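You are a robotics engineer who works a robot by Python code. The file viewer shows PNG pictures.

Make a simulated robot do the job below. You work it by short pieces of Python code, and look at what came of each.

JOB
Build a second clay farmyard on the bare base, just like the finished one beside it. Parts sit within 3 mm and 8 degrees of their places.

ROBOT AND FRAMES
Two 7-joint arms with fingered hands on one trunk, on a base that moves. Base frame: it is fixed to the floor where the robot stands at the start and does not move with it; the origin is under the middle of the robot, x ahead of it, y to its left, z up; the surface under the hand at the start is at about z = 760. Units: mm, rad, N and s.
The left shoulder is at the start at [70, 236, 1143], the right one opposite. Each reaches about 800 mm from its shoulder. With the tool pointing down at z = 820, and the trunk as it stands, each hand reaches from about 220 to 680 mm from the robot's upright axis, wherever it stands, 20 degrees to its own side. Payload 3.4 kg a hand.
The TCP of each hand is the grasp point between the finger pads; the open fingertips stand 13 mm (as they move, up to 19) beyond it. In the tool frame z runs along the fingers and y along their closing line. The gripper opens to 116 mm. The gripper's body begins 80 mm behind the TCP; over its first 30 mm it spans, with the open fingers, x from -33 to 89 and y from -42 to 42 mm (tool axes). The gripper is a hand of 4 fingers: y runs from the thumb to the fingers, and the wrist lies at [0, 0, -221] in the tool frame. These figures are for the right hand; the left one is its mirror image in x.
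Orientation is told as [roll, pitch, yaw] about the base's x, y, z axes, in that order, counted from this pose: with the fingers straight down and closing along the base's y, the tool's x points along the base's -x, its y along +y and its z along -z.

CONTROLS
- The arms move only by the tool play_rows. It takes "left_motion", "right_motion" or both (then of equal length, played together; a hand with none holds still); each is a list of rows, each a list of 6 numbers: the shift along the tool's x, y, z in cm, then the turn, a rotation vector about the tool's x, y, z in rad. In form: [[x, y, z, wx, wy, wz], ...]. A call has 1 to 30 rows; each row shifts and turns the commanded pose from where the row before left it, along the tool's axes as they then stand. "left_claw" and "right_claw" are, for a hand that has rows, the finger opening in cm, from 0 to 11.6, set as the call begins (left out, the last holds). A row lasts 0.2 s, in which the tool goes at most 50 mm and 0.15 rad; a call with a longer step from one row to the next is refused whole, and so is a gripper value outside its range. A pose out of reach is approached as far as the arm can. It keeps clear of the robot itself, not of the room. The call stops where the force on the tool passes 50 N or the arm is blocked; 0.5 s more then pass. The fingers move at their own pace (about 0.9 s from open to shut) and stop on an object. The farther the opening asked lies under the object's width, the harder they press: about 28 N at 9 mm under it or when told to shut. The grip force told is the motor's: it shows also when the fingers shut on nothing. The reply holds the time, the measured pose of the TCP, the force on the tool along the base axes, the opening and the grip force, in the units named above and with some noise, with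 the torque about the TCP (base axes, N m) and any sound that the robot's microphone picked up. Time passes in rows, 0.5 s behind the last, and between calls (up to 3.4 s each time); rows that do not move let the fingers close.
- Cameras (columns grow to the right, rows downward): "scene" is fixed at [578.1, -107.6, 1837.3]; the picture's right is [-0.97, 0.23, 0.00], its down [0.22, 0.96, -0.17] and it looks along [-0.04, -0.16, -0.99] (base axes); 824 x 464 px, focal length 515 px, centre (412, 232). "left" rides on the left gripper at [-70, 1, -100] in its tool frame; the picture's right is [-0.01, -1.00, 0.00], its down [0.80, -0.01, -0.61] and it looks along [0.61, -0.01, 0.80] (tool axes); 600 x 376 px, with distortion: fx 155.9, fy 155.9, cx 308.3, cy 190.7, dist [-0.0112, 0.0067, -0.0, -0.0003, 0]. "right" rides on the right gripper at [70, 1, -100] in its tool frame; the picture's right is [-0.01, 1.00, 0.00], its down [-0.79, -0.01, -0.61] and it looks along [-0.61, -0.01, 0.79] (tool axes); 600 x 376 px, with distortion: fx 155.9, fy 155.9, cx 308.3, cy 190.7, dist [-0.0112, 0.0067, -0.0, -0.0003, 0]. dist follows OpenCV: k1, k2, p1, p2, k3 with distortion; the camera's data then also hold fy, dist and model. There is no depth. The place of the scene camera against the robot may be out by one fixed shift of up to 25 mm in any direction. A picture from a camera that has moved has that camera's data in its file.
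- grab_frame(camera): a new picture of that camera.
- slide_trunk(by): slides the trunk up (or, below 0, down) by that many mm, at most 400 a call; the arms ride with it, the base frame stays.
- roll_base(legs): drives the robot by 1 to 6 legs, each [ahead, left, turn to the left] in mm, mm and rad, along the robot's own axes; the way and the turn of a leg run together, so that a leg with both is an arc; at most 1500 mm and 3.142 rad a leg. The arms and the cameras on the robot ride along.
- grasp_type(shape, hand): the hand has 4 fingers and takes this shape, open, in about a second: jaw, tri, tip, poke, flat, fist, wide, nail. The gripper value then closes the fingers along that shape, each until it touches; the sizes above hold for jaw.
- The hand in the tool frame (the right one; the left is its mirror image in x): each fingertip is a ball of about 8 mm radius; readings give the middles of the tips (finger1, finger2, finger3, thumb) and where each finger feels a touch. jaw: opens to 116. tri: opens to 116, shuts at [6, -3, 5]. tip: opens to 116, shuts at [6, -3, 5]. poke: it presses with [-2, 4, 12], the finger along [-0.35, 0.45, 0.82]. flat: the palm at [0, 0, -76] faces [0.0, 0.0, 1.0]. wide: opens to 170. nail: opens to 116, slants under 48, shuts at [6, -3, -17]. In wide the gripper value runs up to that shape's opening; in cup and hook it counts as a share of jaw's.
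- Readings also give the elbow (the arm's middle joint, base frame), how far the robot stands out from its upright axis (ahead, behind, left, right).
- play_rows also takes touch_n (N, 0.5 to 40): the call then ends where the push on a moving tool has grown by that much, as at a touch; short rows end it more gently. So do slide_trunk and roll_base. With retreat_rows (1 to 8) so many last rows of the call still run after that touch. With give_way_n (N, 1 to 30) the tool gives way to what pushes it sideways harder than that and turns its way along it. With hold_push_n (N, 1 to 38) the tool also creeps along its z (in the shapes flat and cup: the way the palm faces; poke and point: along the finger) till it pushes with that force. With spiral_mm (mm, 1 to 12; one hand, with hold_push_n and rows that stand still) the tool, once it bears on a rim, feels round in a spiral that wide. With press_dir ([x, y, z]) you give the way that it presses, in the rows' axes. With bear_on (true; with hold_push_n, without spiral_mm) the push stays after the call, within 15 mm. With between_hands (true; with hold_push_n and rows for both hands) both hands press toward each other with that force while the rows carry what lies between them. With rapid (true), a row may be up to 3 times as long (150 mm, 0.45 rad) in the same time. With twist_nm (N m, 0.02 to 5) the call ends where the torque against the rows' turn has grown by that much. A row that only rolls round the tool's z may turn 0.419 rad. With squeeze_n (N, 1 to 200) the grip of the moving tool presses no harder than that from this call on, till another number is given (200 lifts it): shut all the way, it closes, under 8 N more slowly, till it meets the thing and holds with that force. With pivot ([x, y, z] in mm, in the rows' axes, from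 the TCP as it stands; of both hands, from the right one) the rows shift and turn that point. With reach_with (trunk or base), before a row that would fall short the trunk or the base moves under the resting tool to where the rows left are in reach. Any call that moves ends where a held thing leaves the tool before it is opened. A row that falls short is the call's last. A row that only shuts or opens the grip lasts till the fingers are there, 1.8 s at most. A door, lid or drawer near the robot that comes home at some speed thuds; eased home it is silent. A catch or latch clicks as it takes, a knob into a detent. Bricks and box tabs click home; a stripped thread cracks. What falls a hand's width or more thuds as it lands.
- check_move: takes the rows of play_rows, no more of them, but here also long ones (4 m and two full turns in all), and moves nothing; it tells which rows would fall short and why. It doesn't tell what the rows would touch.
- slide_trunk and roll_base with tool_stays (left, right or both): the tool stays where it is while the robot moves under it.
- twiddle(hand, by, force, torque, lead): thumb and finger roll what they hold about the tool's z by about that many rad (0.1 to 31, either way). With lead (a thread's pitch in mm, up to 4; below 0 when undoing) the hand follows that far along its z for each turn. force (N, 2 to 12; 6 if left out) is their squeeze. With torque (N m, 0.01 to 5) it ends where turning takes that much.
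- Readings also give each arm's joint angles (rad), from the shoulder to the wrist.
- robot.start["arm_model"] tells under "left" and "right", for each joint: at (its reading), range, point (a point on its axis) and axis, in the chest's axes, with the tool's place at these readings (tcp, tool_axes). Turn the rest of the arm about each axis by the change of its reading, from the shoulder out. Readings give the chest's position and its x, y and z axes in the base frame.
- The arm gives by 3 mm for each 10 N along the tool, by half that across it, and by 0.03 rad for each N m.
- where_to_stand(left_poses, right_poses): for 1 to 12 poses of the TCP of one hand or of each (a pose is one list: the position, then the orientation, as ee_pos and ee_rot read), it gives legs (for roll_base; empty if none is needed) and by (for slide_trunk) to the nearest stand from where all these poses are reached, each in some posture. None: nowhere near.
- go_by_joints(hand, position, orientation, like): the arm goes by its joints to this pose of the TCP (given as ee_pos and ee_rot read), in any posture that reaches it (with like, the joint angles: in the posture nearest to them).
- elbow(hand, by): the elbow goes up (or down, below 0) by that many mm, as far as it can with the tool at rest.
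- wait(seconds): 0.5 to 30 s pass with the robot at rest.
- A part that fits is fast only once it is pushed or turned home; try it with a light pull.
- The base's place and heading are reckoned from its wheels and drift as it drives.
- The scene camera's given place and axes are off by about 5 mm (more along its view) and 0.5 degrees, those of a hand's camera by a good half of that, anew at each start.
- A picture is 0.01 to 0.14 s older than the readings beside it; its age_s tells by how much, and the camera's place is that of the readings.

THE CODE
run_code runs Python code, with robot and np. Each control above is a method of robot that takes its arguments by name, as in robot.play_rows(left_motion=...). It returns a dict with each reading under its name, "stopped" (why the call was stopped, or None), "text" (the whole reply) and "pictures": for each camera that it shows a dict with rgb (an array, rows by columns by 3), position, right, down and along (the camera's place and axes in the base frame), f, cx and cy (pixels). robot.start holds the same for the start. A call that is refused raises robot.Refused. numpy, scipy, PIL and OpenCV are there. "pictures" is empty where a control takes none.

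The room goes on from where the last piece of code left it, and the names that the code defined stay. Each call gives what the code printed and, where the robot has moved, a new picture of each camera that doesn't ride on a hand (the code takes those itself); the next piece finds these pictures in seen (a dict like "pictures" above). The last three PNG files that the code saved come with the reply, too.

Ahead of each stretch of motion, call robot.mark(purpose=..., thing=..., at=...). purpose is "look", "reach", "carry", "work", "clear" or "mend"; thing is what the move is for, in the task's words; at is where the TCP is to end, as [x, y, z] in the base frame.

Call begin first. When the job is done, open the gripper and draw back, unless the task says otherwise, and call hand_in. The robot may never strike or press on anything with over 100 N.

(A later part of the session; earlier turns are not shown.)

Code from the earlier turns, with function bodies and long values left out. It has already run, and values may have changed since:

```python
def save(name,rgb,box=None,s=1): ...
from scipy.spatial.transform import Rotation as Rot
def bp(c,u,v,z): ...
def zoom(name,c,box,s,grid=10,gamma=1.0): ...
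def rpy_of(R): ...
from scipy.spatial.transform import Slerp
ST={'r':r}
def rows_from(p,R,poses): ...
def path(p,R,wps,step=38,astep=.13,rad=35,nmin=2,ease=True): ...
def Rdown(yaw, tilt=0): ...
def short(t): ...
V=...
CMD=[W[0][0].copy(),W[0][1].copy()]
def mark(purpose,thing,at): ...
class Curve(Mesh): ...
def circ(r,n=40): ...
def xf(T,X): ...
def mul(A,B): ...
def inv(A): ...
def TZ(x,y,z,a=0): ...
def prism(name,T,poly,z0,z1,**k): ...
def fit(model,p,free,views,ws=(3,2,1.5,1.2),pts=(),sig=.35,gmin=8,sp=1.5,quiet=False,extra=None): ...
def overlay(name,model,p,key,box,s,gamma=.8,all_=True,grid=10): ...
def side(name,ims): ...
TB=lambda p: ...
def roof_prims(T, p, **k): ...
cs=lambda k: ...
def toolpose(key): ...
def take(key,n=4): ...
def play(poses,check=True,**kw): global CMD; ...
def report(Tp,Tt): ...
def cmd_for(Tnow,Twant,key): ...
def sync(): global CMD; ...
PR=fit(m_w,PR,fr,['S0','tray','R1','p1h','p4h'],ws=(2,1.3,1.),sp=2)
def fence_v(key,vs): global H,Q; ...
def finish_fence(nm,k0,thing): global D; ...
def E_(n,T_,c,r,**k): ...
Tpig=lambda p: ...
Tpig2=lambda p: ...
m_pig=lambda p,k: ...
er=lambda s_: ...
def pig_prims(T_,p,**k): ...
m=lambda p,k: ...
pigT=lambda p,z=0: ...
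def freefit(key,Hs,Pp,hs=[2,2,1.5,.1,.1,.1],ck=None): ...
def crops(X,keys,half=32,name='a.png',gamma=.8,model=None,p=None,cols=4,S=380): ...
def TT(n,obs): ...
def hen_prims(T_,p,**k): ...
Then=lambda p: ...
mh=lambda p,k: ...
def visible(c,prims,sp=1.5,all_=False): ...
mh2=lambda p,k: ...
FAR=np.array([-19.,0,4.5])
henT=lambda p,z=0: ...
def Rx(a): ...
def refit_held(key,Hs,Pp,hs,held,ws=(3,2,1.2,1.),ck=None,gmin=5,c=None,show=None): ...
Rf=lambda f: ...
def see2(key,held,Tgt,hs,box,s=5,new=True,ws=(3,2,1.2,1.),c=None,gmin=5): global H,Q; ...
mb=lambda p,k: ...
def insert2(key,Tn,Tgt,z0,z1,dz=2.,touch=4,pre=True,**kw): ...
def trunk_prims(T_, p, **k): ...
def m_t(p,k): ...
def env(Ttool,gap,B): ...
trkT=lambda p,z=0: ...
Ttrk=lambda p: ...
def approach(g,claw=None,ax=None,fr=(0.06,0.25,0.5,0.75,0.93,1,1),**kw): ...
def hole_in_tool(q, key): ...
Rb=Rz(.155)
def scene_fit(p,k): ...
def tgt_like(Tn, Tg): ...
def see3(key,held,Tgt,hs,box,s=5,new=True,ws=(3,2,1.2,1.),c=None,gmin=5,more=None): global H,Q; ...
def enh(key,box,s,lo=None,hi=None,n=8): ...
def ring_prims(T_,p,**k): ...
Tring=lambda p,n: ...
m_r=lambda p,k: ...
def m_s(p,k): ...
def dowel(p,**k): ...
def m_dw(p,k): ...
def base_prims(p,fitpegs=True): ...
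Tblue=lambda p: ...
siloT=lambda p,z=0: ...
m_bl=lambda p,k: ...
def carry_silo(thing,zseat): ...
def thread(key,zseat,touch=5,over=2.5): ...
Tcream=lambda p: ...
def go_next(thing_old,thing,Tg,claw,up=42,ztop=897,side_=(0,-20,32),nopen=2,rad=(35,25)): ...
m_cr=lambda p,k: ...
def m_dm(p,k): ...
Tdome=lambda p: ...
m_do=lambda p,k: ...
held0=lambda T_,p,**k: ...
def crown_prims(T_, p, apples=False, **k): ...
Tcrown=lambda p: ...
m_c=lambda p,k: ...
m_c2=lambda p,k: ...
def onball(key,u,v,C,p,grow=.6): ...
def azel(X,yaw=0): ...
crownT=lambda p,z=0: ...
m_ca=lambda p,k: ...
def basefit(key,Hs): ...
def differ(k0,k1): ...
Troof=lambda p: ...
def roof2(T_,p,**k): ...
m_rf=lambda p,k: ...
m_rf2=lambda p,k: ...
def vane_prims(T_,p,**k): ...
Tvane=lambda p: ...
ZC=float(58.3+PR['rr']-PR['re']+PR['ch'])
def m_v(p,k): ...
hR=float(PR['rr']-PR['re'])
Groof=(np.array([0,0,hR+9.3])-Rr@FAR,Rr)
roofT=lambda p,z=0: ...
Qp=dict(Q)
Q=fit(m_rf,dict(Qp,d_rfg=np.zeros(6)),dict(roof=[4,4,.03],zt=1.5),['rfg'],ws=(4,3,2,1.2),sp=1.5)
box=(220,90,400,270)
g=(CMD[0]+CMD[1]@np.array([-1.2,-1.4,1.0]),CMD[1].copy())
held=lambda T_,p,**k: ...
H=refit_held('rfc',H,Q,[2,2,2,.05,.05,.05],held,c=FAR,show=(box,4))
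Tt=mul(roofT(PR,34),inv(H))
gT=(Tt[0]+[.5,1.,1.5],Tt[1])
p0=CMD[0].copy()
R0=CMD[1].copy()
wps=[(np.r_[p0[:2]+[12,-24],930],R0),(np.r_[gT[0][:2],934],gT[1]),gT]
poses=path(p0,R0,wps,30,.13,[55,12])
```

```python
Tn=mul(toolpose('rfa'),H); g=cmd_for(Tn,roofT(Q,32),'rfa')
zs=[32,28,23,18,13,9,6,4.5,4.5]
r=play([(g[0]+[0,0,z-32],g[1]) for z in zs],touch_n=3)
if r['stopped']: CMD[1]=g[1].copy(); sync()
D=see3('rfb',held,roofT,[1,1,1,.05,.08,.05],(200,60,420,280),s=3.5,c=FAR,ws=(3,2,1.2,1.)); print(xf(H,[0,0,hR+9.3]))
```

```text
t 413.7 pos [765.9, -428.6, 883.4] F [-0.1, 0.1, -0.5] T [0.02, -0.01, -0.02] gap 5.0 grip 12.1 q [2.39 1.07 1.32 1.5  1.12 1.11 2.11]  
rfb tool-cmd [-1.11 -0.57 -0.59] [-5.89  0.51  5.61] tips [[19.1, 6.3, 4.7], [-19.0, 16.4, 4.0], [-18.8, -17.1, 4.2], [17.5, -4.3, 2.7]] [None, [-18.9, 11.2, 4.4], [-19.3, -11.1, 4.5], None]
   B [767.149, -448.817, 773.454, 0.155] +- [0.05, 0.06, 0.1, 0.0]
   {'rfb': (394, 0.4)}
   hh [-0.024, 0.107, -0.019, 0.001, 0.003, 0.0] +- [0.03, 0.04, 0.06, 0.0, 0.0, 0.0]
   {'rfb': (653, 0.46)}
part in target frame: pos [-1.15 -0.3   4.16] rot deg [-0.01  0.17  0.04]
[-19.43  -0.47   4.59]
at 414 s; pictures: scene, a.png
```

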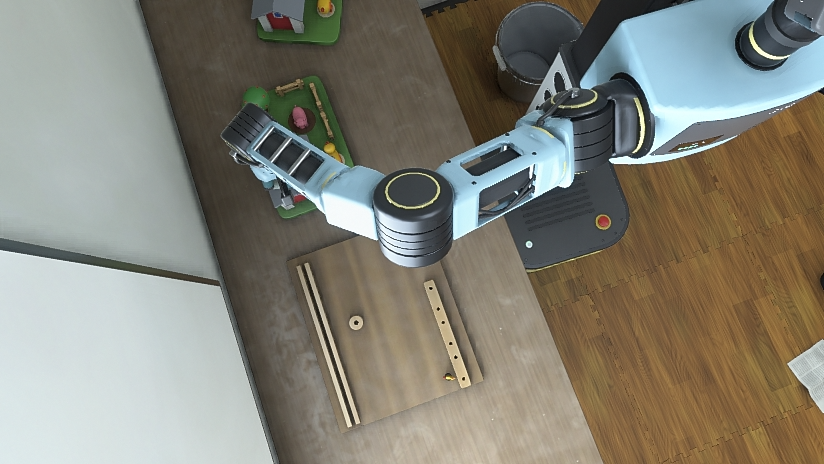

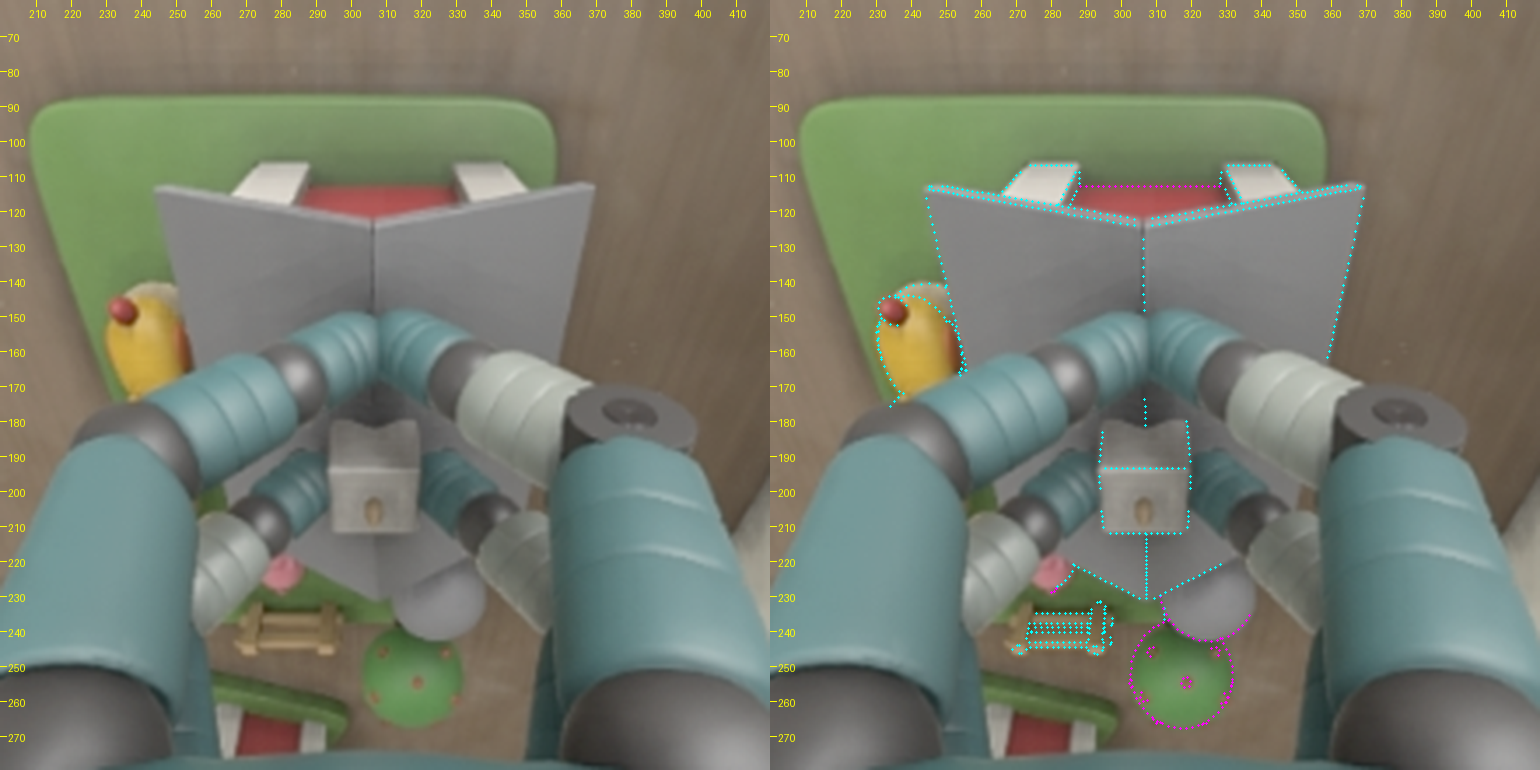

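```python
p1=CMD[0]+Rb@np.array([1.0,0.2,0]); R1_=CMD[1].copy()
r=play([(p1-[0,0,d],R1_) for d in(0,1.2,2.4,3.6,4.8,6,7.2,8.4,9.6,11)],touch_n=6.5)
if r['stopped']: sync()
D=see3('rfd',held,roofT,[1,1,1,.05,.08,.05],(200,60,420,280),s=3.5,c=FAR,ws=(3,2,1.2,1.)); print(xf(H,[0,0,hR+9.3]))
```

```text
t 416.0 pos [766.0, -429.3, 879.4] F [-0.4, 0.3, 2.0] T [-0.04, -0.03, -0.07] gap 5.6 grip 11.7 q [2.39 1.08 1.34 1.49 1.12 1.1  2.12] STOPPED stopped in row 9 (right hand): the force on the tool changed by as much as was asked; the commanded pose now lies on the row's line, as far along as the tool got {'stopped in row 9 (right hand)': "the force on the tool changed by as much as was asked; the commanded pose now lies on the row's line, as far along as the tool got"}
   sync [0.3  0.36 5.49]
rfd tool-cmd [-0.61 -1.8   0.55] [-10.05  -2.6    4.95] tips [[19.1, 6.3, 4.7], [-19.0, 16.4, 4.0], [-19.2, -16.2, 3.5], [17.5, -4.3, 2.7]] [None, [-18.3, 11.5, 4.0], [-18.6, -10.7, 4.1], None]
   B [767.856, -449.275, 773.106, 0.154] +- [0.05, 0.06, 0.09, 0.0]
   {'rfd': (396, 0.38)}
   hh [0.078, 0.078, -0.864, -0.001, 0.005, 0.002] +- [0.03, 0.04, 0.06, 0.0, 0.0, 0.0]
   {'rfd': (673, 0.46)}
part in target frame: pos [ 0.1  -0.4   1.08] rot deg [ 0.04 -0.02 -0.04]
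[-19.35  -0.39   3.73]
at 416 s; pictures: scene, a.png
```

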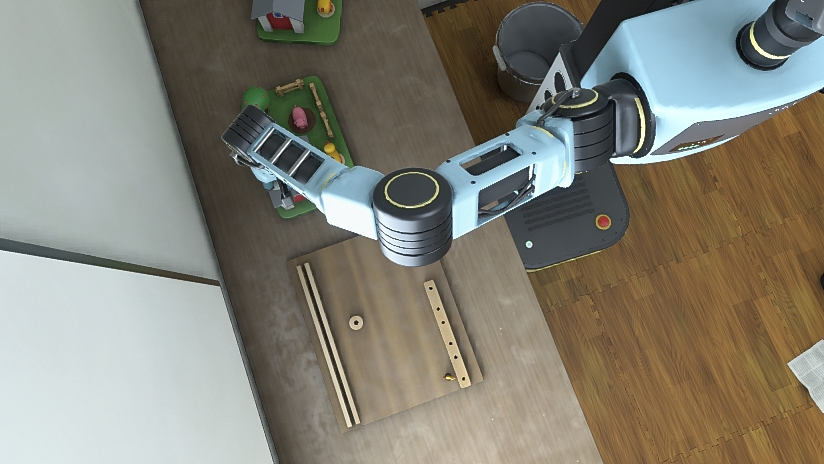

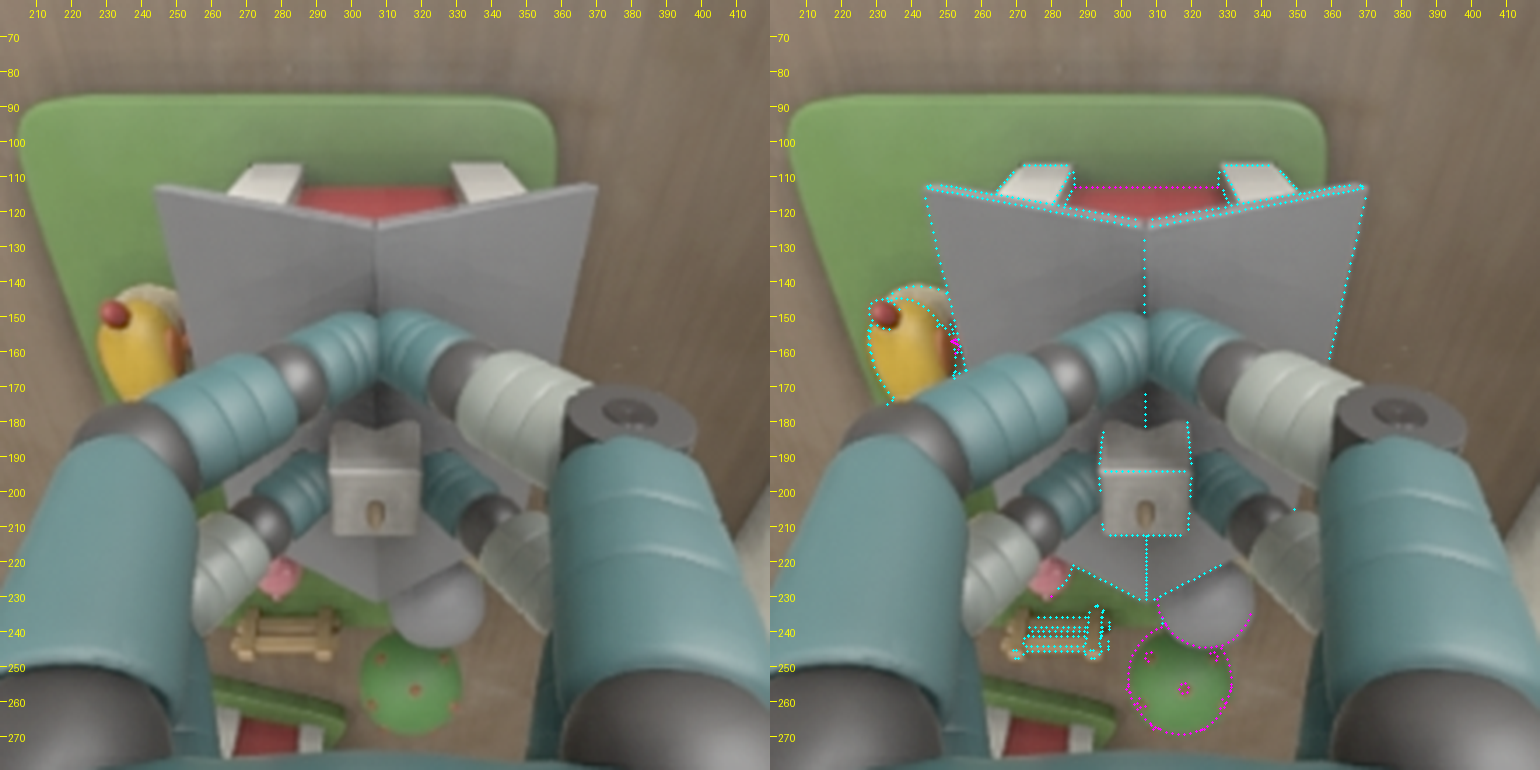

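```python
c=cs('cnh')
e=[bp(c,u,v,781.) for u,v in((236,70),(222,100),(200,150))]; print(e)
Gvane=(np.array([-.3,0,16.6])-Rdown(np.pi)@np.array([19,0,4.5]),Rdown(np.pi))
vaneT=lambda p,z=0:mul(TB(p),TZ(0,0,ZC+1.2+z,np.pi/2))
Tg=mul(Tvane(PR),Gvane); Tt=mul(vaneT(PR),Gvane); print(Tg[0],rpy_of(Tg[1]),Tt[0],rpy_of(Tt[1]))
tips=xf(Tg,[[19,17,4.5],[19,-17,4.5]]); print(tips)
d=e[2]-e[0]; n=np.array([d[1],-d[0]]); n/=np.linalg.norm(n); print('tips from the bar edge',(tips[:,:2]-e[1][:2])@n,'vane',(PR['vane'][:2]-e[1][:2])@n)
overlay('a.png',lambda p,k:vane_prims(Tvane(p),p)+[Curve('e',np.array(e),closed=False)],PR,'cnh',(190,20,300,160),6)
```

```text
[array([533.22,  12.88, 781.  ]), array([536.51, -12.73, 781.  ]), array([544.67, -68.6 , 781.  ])]
[566.96   6.01 788.8 ] [ 0.    0.   -0.26] [ 771.48 -467.47  903.28] [ 0.    0.   -1.42]
[[552.94  27.3  784.3 ]
 [544.24  -5.56 784.3 ]]
tips from the bar edge [-21.84  -8.65] vane -14.967787219775289
at 416 s; pictures: a.png
```

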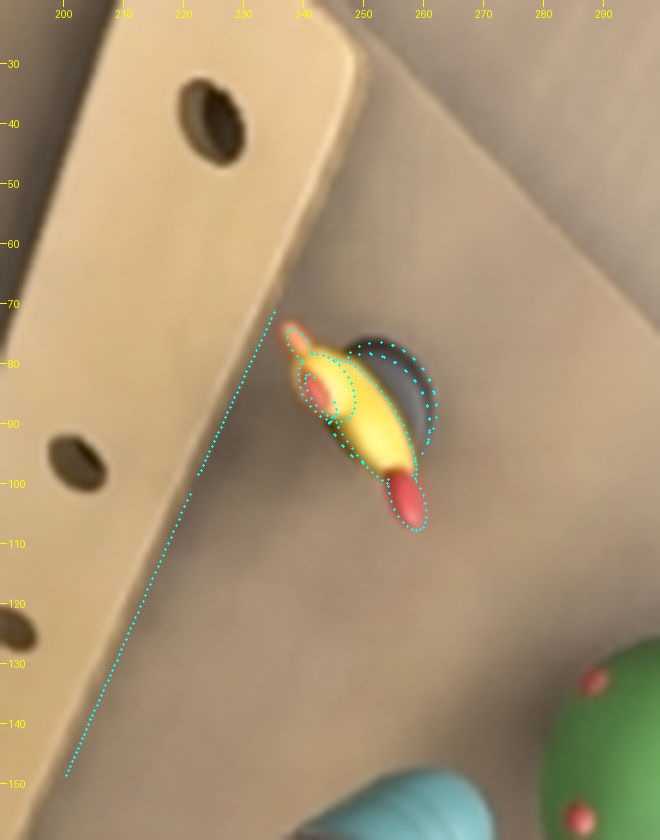

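```python
p0=CMD[0].copy(); R0=CMD[1].copy(); hov=(Tg[0]+[0,0,38],Tg[1])
wps=[(p0+[-15,25,42],R0),(hov[0]+[14,-35,34],Tg[1]),hov]
chain=wps+[Tg,(Tg[0]+[0,0,130],Tg[1]),(Tt[0]+[0,0,25],Tt[1]),Tt]
t=short(robot.check_move(right_motion=rows_from(p0,R0,chain))['text']); print(t); assert 'every row is in reach' in t
mark('clear','barn roof',p0+[0,0,32])
play([(p0,R0)]*3+[(p0+[0,0,z],R0) for z in(5,18,32)],right_claw=3.4)
mark('reach','weathervane',Tg[0])
poses=path(CMD[0],CMD[1],wps,44,.13,[15,30]); print([p[0].round().tolist() for p in poses])
play(poses+[poses[-1]],right_claw=1.8)
take('vnh')
m_vt=lambda p,k:vane_prims(Tvane(p),p)
Q=fit(m_vt,dict(PR),dict(vane=[4,4,.05],zt=.7),['vnh'],ws=(5,3,2,1.2),sp=.7)
box=(270,100,350,190)
side('a.png',[zoom(None,V['vnh'],box,8),overlay(None,m_vt,Q,'vnh',box,8)])
save('b.png',V['vnh']['rgb'],None,2)
```

```text
every row is in reach
t 418.4 pos [765.8, -428.2, 910.8] F [0.6, 0.2, 0.3] T [-0.02, -0.02, -0.04] gap 32.3 grip 0.0 q [2.38 1.03 1.27 1.5  1.12 1.18 2.12]  
[[755.0, -411.0, 917.0], [737.0, -372.0, 915.0], [719.0, -333.0, 909.0], [701.0, -294.0, 903.0], [684.0, -255.0, 897.0], [666.0, -216.0, 891.0], [648.0, -178.0, 884.0], [631.0, -139.0, 878.0], [613.0, -100.0, 872.0], [595.0, -61.0, 866.0], [579.0, -23.0, 853.0], [571.0, -3.0, 835.0], [567.0, 6.0, 827.0]]
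t 421.9 pos [564.2, 3.3, 824.2] F [0.6, -0.4, 1.1] T [0.03, 0.01, -0.01] gap 19.0 grip 0.0 q [2.05 0.1  2.3  1.75 1.08 0.79 2.01]  
vnh tool-cmd [-1.85 -4.42 -3.56] [-2.55 -5.82  6.29] tips [[19.2, 16.1, 5.3], [-19.1, 17.6, 5.8], [-19.0, -15.5, 4.4], [18.4, -16.7, 3.4]] None
   vane [548.853, 9.477, 2.858] +- [0.17, 0.05, 0.01]
   zt 768.644 +- 0.5
   {'vnh': (190, 0.31)}
at 422 s; pictures: scene, a.png, b.png
```

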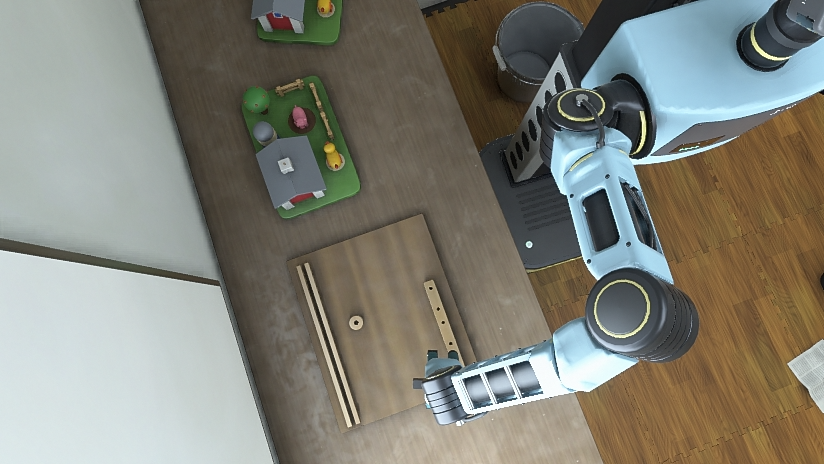

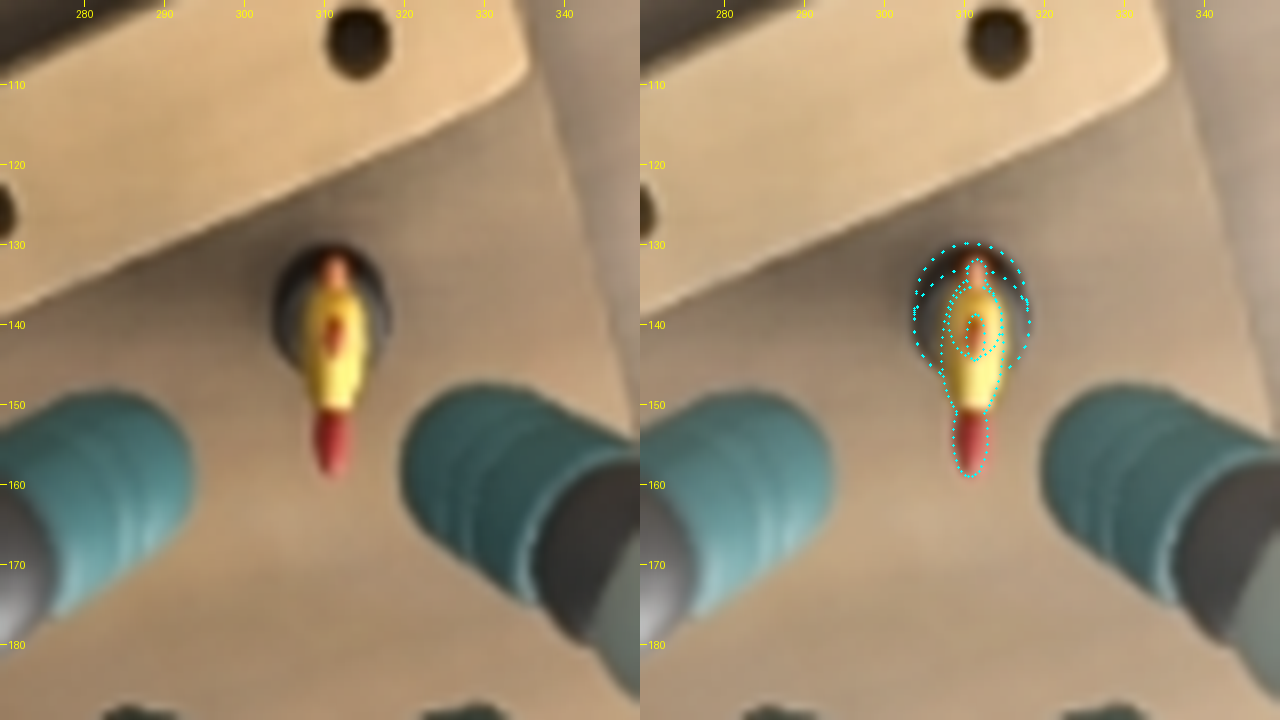

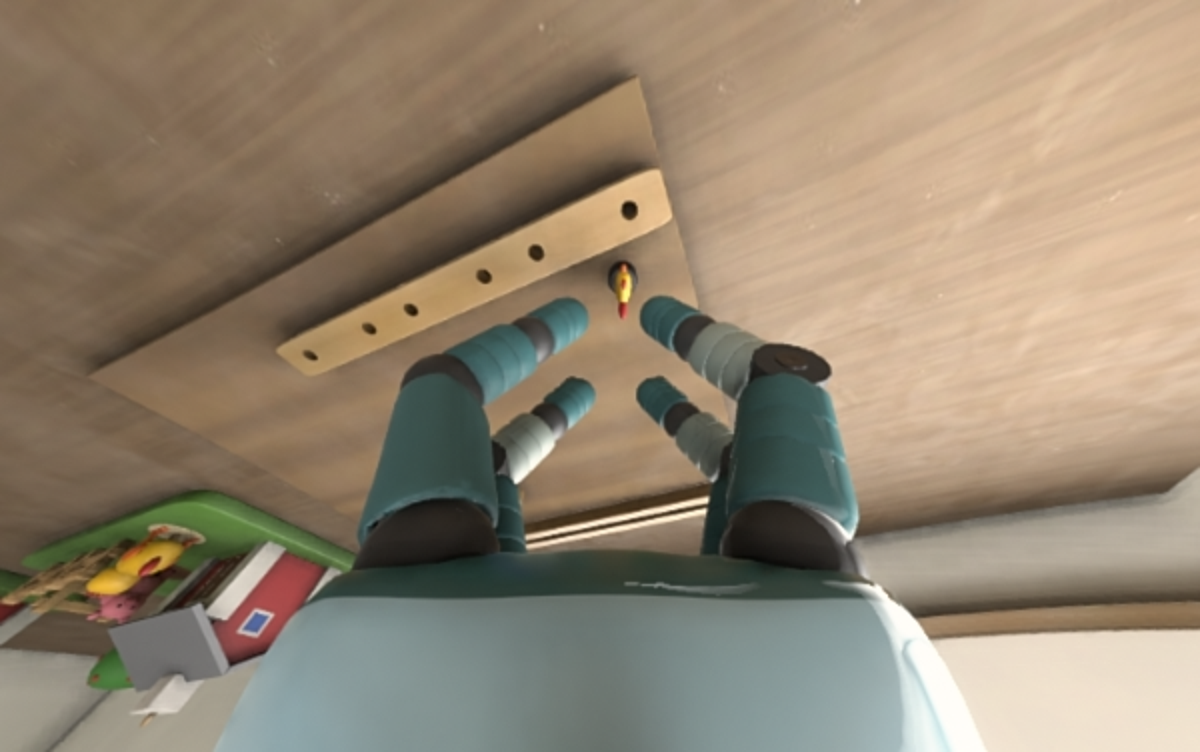

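```python
Qp=fit(m_vt,dict(Q,zt=768.2),dict(vane=[2,2,.03]),['vnh'],ws=(2,1.2),sp=.7)
Qp['vane'][2]=2.868
g=cmd_for(toolpose('vnh'),mul(Tvane(Qp),Gvane),'vnh'); g=(g[0]+[0,0,.7],g[1]); print(g[0],CMD[0])
mark('reach','weathervane',g[0])
approach(g,ax=[0,0,-1],fr=(.08,.25,.48,.72,.92,1,1))
take('vng')
Q=fit(m_vt,dict(Qp,d_vng=np.zeros(6)),dict(vane=[4,4,.03],zt=.6),['vng'],ws=(4,3,2,1.2),sp=.7)
box=(270,120,350,200)
side('a.png',[zoom(None,V['vng'],box,8),overlay(None,m_vt,Q,'vng',box,8)])
D=report(toolpose('vng'),mul(Tvane(Q),Gvane))
```

```text
vane [548.987, 9.439, 2.856] +- [0.05, 0.04, 0.01]
   {'vnh': (188, 0.32)}
[569.53   8.59 793.56] [566.96   6.01 826.8 ]
t 423.7 pos [566.6, 7.5, 791.7] F [0.4, 0.6, -0.3] T [0.02, 0.02, 0.0] gap 19.0 grip 0.1 q [1.97 0.15 2.35 1.68 1.12 0.76 2.01]  
vng tool-cmd [-3.25 -2.04 -2.16] [-6.84 -1.53 10.03] tips [[19.2, 16.1, 5.3], [-19.1, 17.6, 5.8], [-19.0, -15.5, 4.4], [18.4, -16.7, 3.4]] None
   vane [548.439, 11.357, 2.859] +- [0.14, 0.05, 0.0]
   zt 769.059 +- 0.34
   {'vng': (227, 0.31)}
part in target frame: pos [ 0.83  0.36 -1.24] rot deg [ 0.3   0.17 -0.73]
at 424 s; pictures: scene, a.png
```

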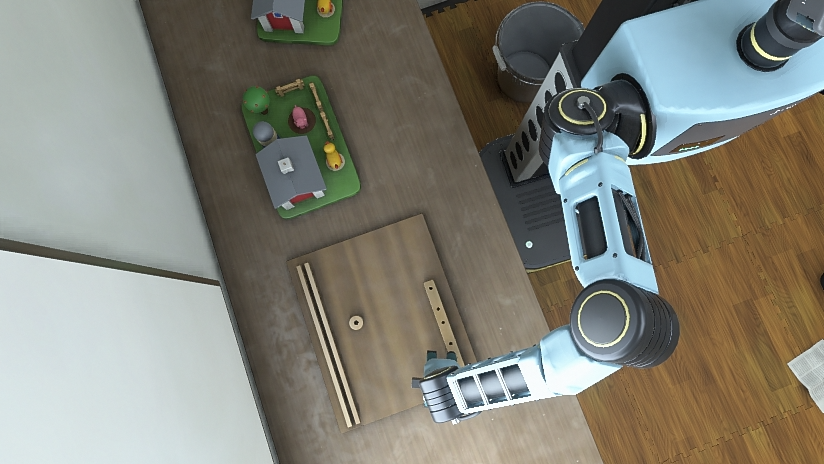

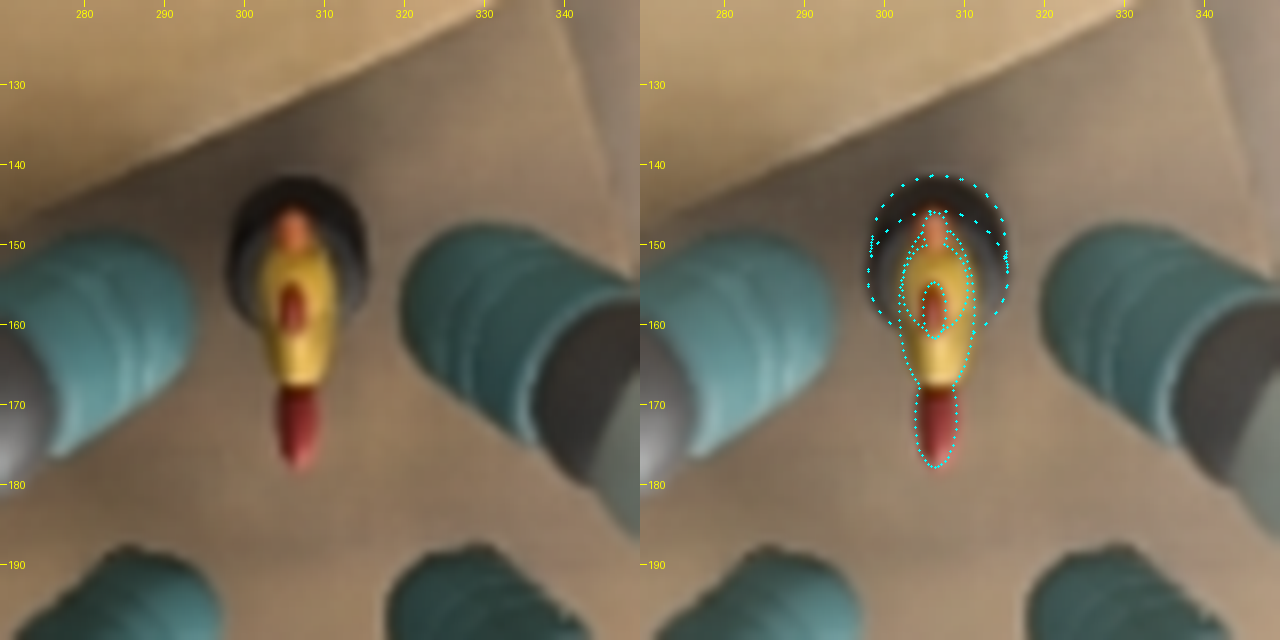

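```python
g=(CMD[0]+CMD[1]@np.array([-.7,0,1.2]),CMD[1].copy())
r=play([g]*6,check=False,right_claw=0,squeeze_n=7)
take('vnc')
held=lambda T_,p,**k:vane_prims(T_,p,**k)
H=mul(inv(toolpose('vnc')),Tvane(Q))
H=refit_held('vnc',H,Q,[1,1.5,.6,.1,.05,.1],held,c=np.array([19,0,4.5]),show=(box,8))
print('body centre in tool',xf(H,[0,0,16.4])); D=report(mul(toolpose('vnc'),H),Tvane(Q))
```

```text
t 425.1 pos [568.2, 7.2, 790.9] F [0.18, 0.13, -0.05] T [0.0, -0.04, 0.04] gap 2.2 grip 6.8 q [1.96 0.15 2.35 1.68 1.12 0.76 2.01]  
vnc tool-cmd [-3.17 -2.46 -2.59] [-3.44 -0.49  7.8 ] tips [[19.2, 8.3, 4.9], [-19.0, 5.0, 3.8], [-19.6, -6.5, 4.4], [18.2, -10.7, 4.4]] [[19.4, 3.4, 5.1], None, None, [19.7, -3.7, 4.9]]
   hh [0.25, -0.757, -0.393, 0.025, -0.005, -0.005] +- [0.18, 0.04, 0.42, 0.0, 0.0, 0.0]
   {'vnc': (134, 0.26)}
body centre in tool [19.59 -0.53  4.01]
part in target frame: pos [0.16 1.16 0.39] rot deg [1.42 0.28 0.31]
at 425 s; pictures: scene, a.png
```

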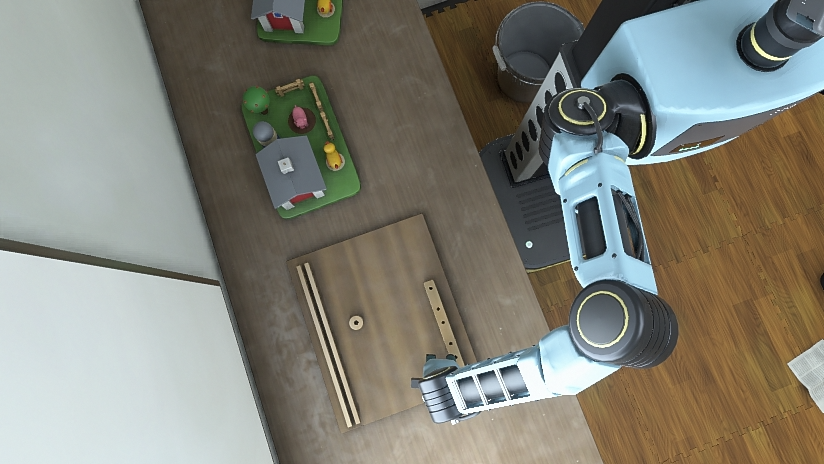

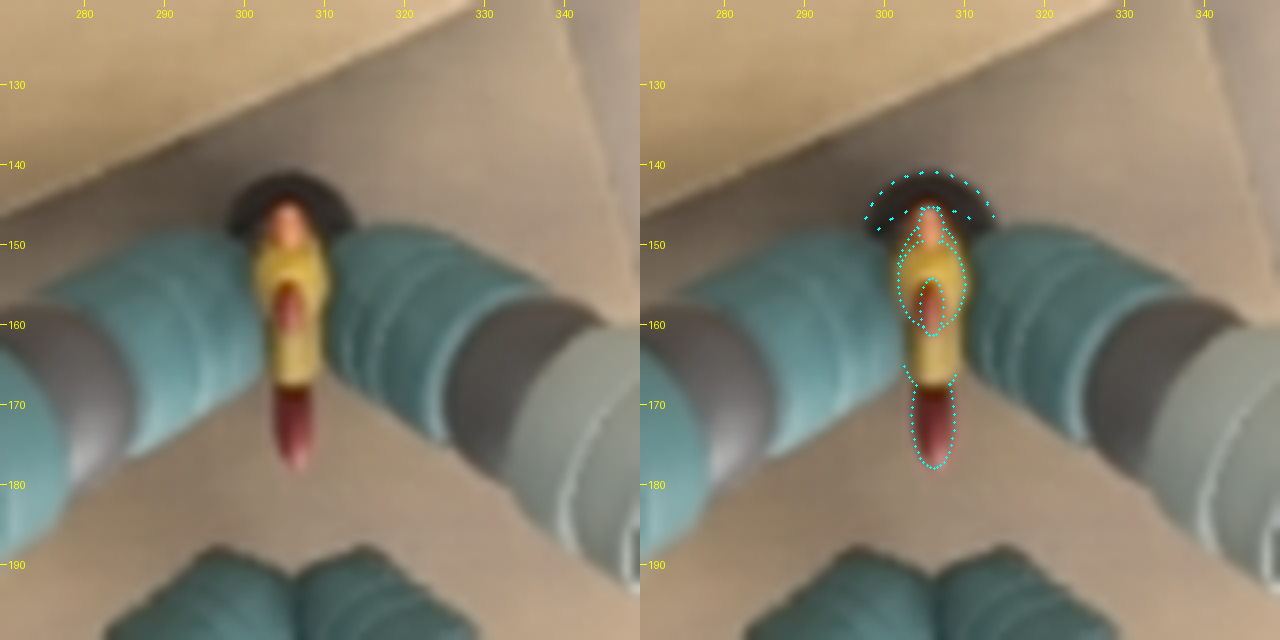

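```python
Tt=mul(vaneT(PR,15),inv(H)); gT=(Tt[0]+[0,1.,1.],Tt[1])
p0=CMD[0].copy(); R0=CMD[1].copy(); sl=Slerp([0,1],Rot.from_matrix([R0,gT[1]]))
wps=[(p0+[4,-4,55],R0),(p0*[.35,.35,0]+gT[0]*[.65,.65,0]+[0,0,932],sl(.7).as_matrix()),(np.r_[gT[0][:2],938],gT[1]),gT]
poses=path(p0,R0,wps,42,.13,[28,60,12]); print([p[0].round().tolist() for p in poses])
mark('carry','weathervane',mul(vaneT(PR),inv(H))[0])
play(poses+[poses[-1]])
def seeV(key,new=True,hs=[.3,1,.3,.1,.08,.1]):
    global Q,H
    if new: take(key)
    Q=dict(PR,rf=np.array([0,0,1.,0]))
    Tr=lambda p:mul(roofT(p),TZ(*p['rf']))
    mm=lambda p,k,f=False:roof2(Tr(p),p)[:2]+[prism('rpeg',Tr(p),circ(2.2,12),hR+p['ch'],hR+p['ch']+7,fit=False)]+held(mul(toolpose(key),H),p,fit=f)
    Q=fit(mm,Q,dict(rf=[3,3,2,.02]),[key],ws=(5,3,2,1.2,1.),sp=1)
    H=refit_held(key,H,Q,hs,held,c=np.array([19,0,4.5]))
    bx=(270,110,345,195)
    side('a.png',[zoom(None,V[key],bx,8,gamma=.8),overlay(None,lambda p,k:mm(p,k,True),Q,key,bx,8,gamma=.8)])
    overlay('b.png',lambda p,k:mm(p,k,True),Q,key,(160,0,460,280),3)
    seeV.T=mul(Tr(Q),TZ(0,0,hR+Q['ch']+.7,np.pi/2)); print('body centre in tool',xf(H,[0,0,16.4]))
    return report(mul(toolpose(key),H),seeV.T)
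D=seeV('vna')
```

```text
[[572.0, 7.0, 813.0], [579.0, -7.0, 848.0], [594.0, -43.0, 860.0], [609.0, -79.0, 870.0], [624.0, -115.0, 881.0], [639.0, -151.0, 891.0], [654.0, -188.0, 901.0], [669.0, -224.0, 911.0], [685.0, -260.0, 921.0], [700.0, -297.0, 928.0], [716.0, -334.0, 933.0], [731.0, -371.0, 935.0], [747.0, -408.0, 936.0], [763.0, -446.0, 937.0], [772.0, -467.0, 931.0], [772.0, -467.0, 918.0]]
t 428.9 pos [772.8, -467.7, 918.3] F [-1.0, 0.8, 0.0] T [0.01, -0.01, 0.0] gap 1.8 grip 7.0 q [2.53 1.13 1.08 1.42 1.15 1.23 2.04]  
vna tool-cmd [-1.6  -2.   -1.73] [-3.22 -1.54  6.73] tips [[19.2, 8.3, 4.9], [-19.0, 5.0, 3.8], [-19.6, -6.5, 4.4], [17.0, -8.9, 4.2]] [[19.1, 3.8, 5.3], None, None, [19.9, -3.9, 5.0]]
   rf [-0.708, -0.786, -0.007, -0.001] +- [0.03, 0.02, 0.08, 0.0]
   {'vna': (469, 0.23)}
   hh [0.063, 0.277, -0.064, -0.008, 0.0, -0.026] +- [0.11, 0.04, 0.25, 0.0, 0.0, 0.0]
   {'vna': (135, 0.22)}
body centre in tool [19.64 -0.27  3.95]
part in target frame: pos [ 0.03  0.74 14.77] rot deg [-0.55  0.2   1.93]
at 429 s; pictures: scene, a.png, b.png
```

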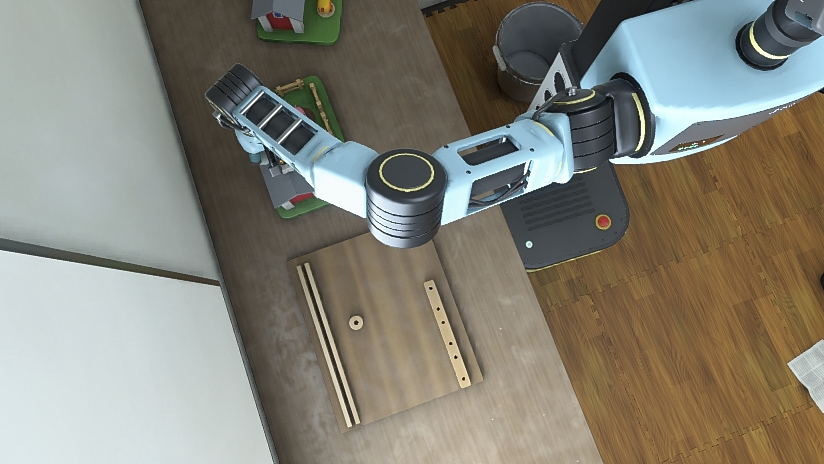

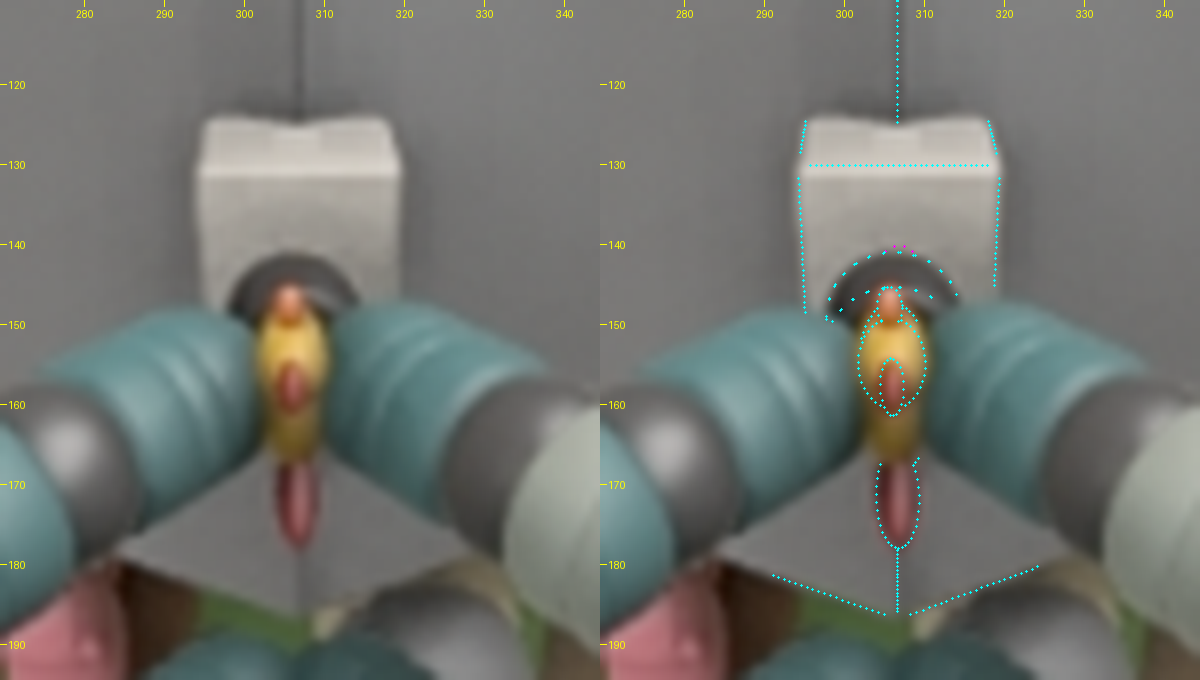

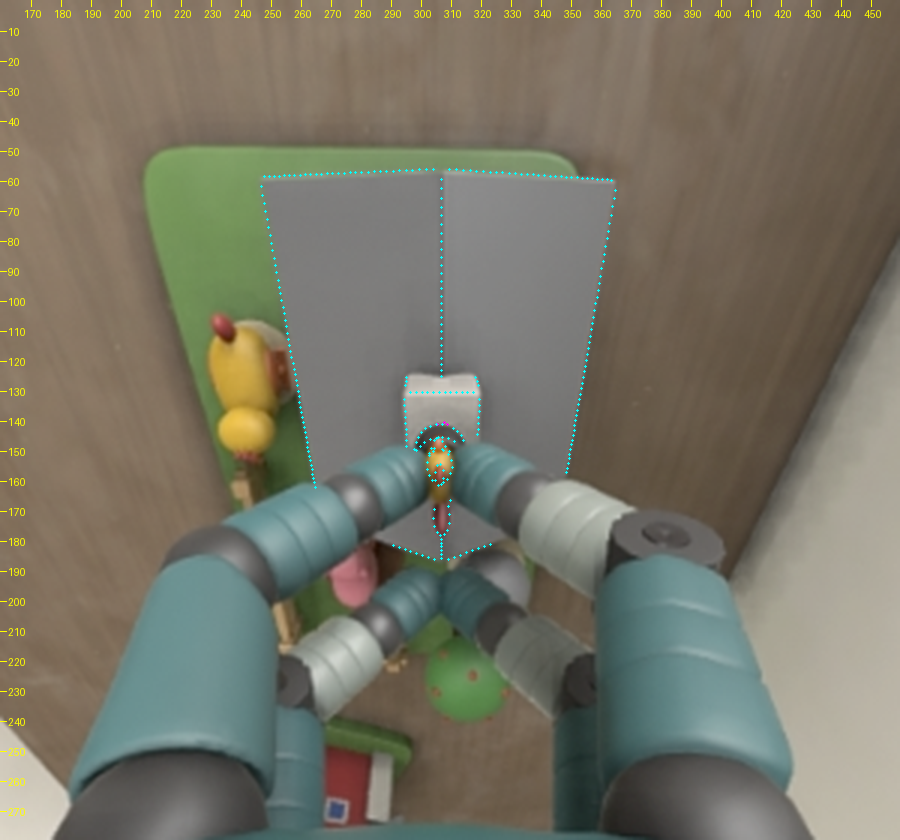

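```python
import inspect
print(CMD)
print(ST['r']['text'][:1500])
seeV('vna2')
```

```text
[array([ 772.06, -466.71,  918.41]), array([[-0.16,  0.99,  0.02],
       [ 0.99,  0.16,  0.01],
       [ 0.01,  0.02, -1.  ]])]
time: 428.9
left_ee_pos: [-51.5, 137.5, 1065.5]
left_ee_rot: [0.001, 0.001, 1.645]
left_ft_force: [-0.1, -0.3, 0.6]
left_torque: [0.05, 0.02, 0.0]
left_finger_gap: 116.1
left_grip_force: 0.1
left_shape: jaw
left_fingertips: [[-19.8, 66.5, 4.6], [19.0, 66.0, 5.4], [19.2, -66.1, 5.4], [-19.3, -66.2, 5.4]]
left_joint angles: [1.7, 0.297, -1.279, 1.122, -1.602, 1.922, -0.733]
left_elbow: [-226.8, -89.9, 1185.9]
right_ee_pos: [772.8, -467.7, 918.3]
right_ee_rot: [0.025, 0.008, -1.406]
right_ft_force: [-1.0, 0.8, 0.0]
right_torque: [0.01, -0.01, 0.0]
right_finger_gap: 1.8
right_grip_force: 7.0
right_shape: tip
right_fingertips: [[19.2, 8.3, 4.9], [-19.0, 5.0, 3.8], [-19.6, -6.5, 4.4], [17.0, -8.9, 4.2]]
right_touch: [[19.1, 3.8, 5.3], -, -, [19.9, -3.9, 5.0]]
right_joint angles: [2.534, 1.126, 1.08, 1.421, 1.154, 1.232, 2.04]
right_elbow: [568.3, -255.9, 1226.7]
right joints allow a turn about the tool's z of: [0.873, -5.061]
trunk travel left (down, up): [-649.0, 291.0]
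robot x, y, heading: [86.1, -404.7, 1.647]
stands out: [646.0, 263.0, 362.0, 729.0]
chest position: [87.3, -403.4, 1142.9]
chest axes: [[-0.0754, 0.9971, -0.0017], [-0.9971, -0.0754, 0.0017], [0.0016, 0.0018, 1.0]]
vna2 tool-cmd [-1.6  -2.   -1.73] [-3.22 -1.54  6.73] tips [[19.2, 8.3, 4.9], [-19.0, 5.0, 3.8], [-19.6, -6.5, 4.4], [17.0, -8.9, 4.2]] [[19.1, 3.8, 5.3], None, None, [19.9, -3.9, 5.0]]
   rf [-0.711, -0.787, -0.009, -0.001] +- [0.03, 0.02, 0.08, 0.0]
   {'vna2': (467, 0.23)}
   hh [0.038, -0.001, -0.084, -0.001, -0.0, -0.001] +- [0.11, 0.04, 0.25, 0.0, 0.0, 0.0]
   {'vna2': (134, 0.22)}
body centre in tool [19.68 -0.27  3.87]
part in target frame: pos [ 0.06  0.73 14.86] rot deg [-0.59  0.22  2.  ]
at 429 s; pictures: a.png, b.png
```

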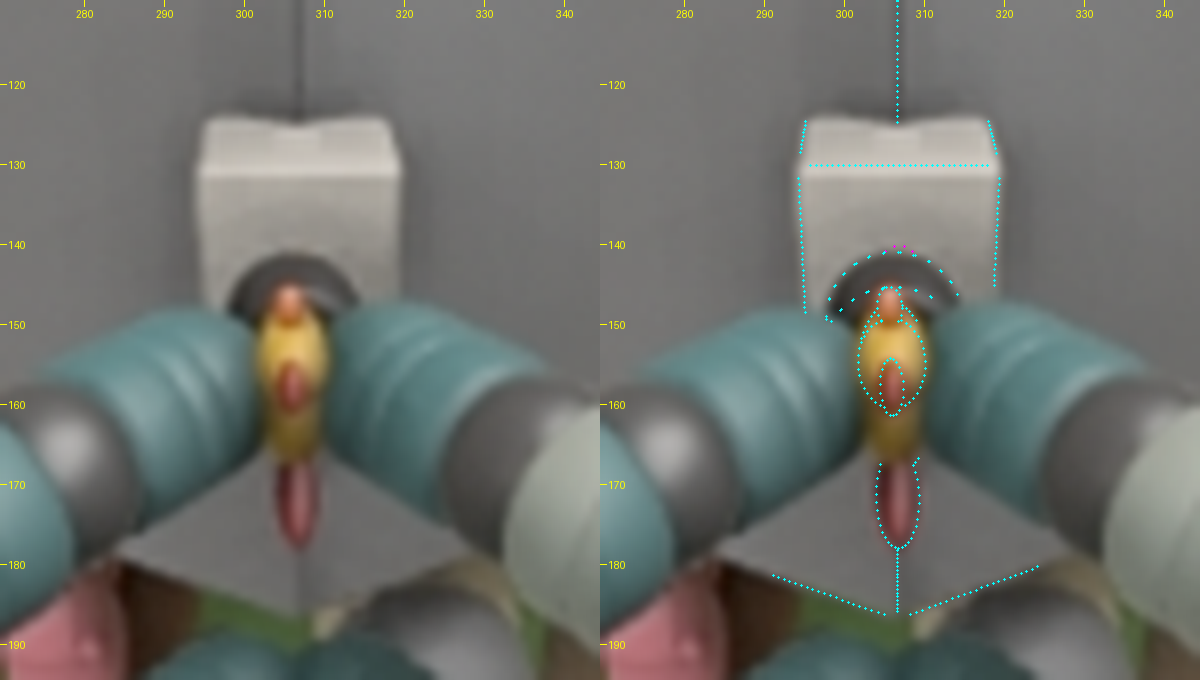

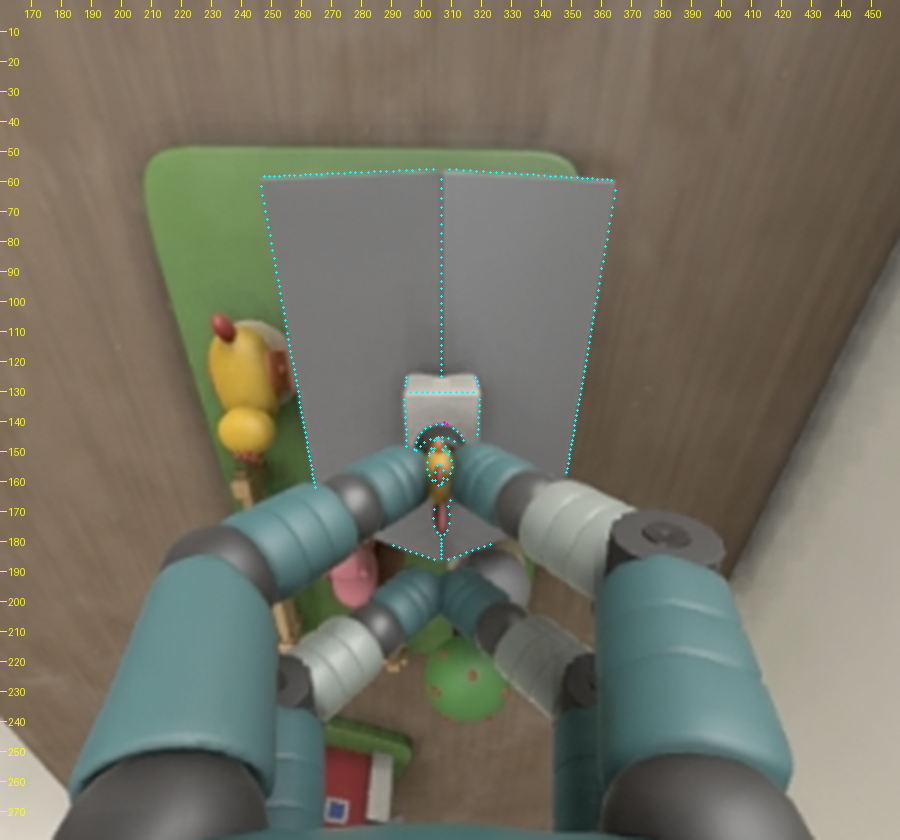

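```python
Tn=mul(toolpose('vna2'),H); g=cmd_for(Tn,mul(seeV.T,TZ(0,0.1,12)),'vna2')
print(g[0]-CMD[0])
mark('carry','weathervane onto the roof cupola',g[0]+[0,0,-12])
r=play([(g[0]+[0,0,z-12],g[1]) for z in [12.5,11.5,10.5,9,7.5,6,4,2,.5,-1,-2.5,-4]],touch_n=4)
if r['stopped']: CMD[1]=g[1].copy(); sync()
print(r['stopped'], r.get('heard'))
seeV('vnb')
```

```text
[ 0.26 -0.18 -2.95]
t 432.0 pos [772.0, -466.4, 903.4] F [-0.9, -0.1, 0.7] T [0.03, -0.02, 0.01] gap 1.8 grip 7.2 q [2.53 1.15 1.11 1.4  1.16 1.21 2.09] STOPPED stopped in row 12 (right hand): the force on the tool changed by as much as was asked; the commanded pose now lies on the row's line, as far along as the tool got {'heard': 'snap', 'stopped in row 12 (right hand)': "the force on the tool changed by as much as was asked; the commanded pose now lies on the row's line, as far along as the tool got"}
   sync [0.33 0.23 3.87]
stopped in row 12 (right hand): the force on the tool changed by as much as was asked; the commanded pose now lies on the row's line, as far along as the tool got snap
vnb tool-cmd [-2.35 -1.36 -0.38] [-2.41 -2.15  4.3 ] tips [[19.2, 8.3, 4.9], [-19.0, 5.0, 3.8], [-19.6, -6.5, 4.4], [17.0, -8.9, 4.2]] [[18.7, 3.5, 5.5], None, None, [19.0, -3.8, 4.8]]
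   rf [-1.49, 0.209, 0.536, -0.002] +- [0.03, 0.02, 0.08, 0.0]
   {'vnb': (456, 0.29)}
   hh [-0.152, -0.267, 0.194, -0.003, -0.006, 0.025] +- [0.11, 0.04, 0.26, 0.0, 0.0, 0.01]
   {'vnb': (136, 0.32)}
body centre in tool [19.54 -0.52  4.07]
part in target frame: pos [-0.37 -0.34  0.48] rot deg [-0.21  0.3  -1.56]
at 432 s; pictures: scene, a.png, b.png
```

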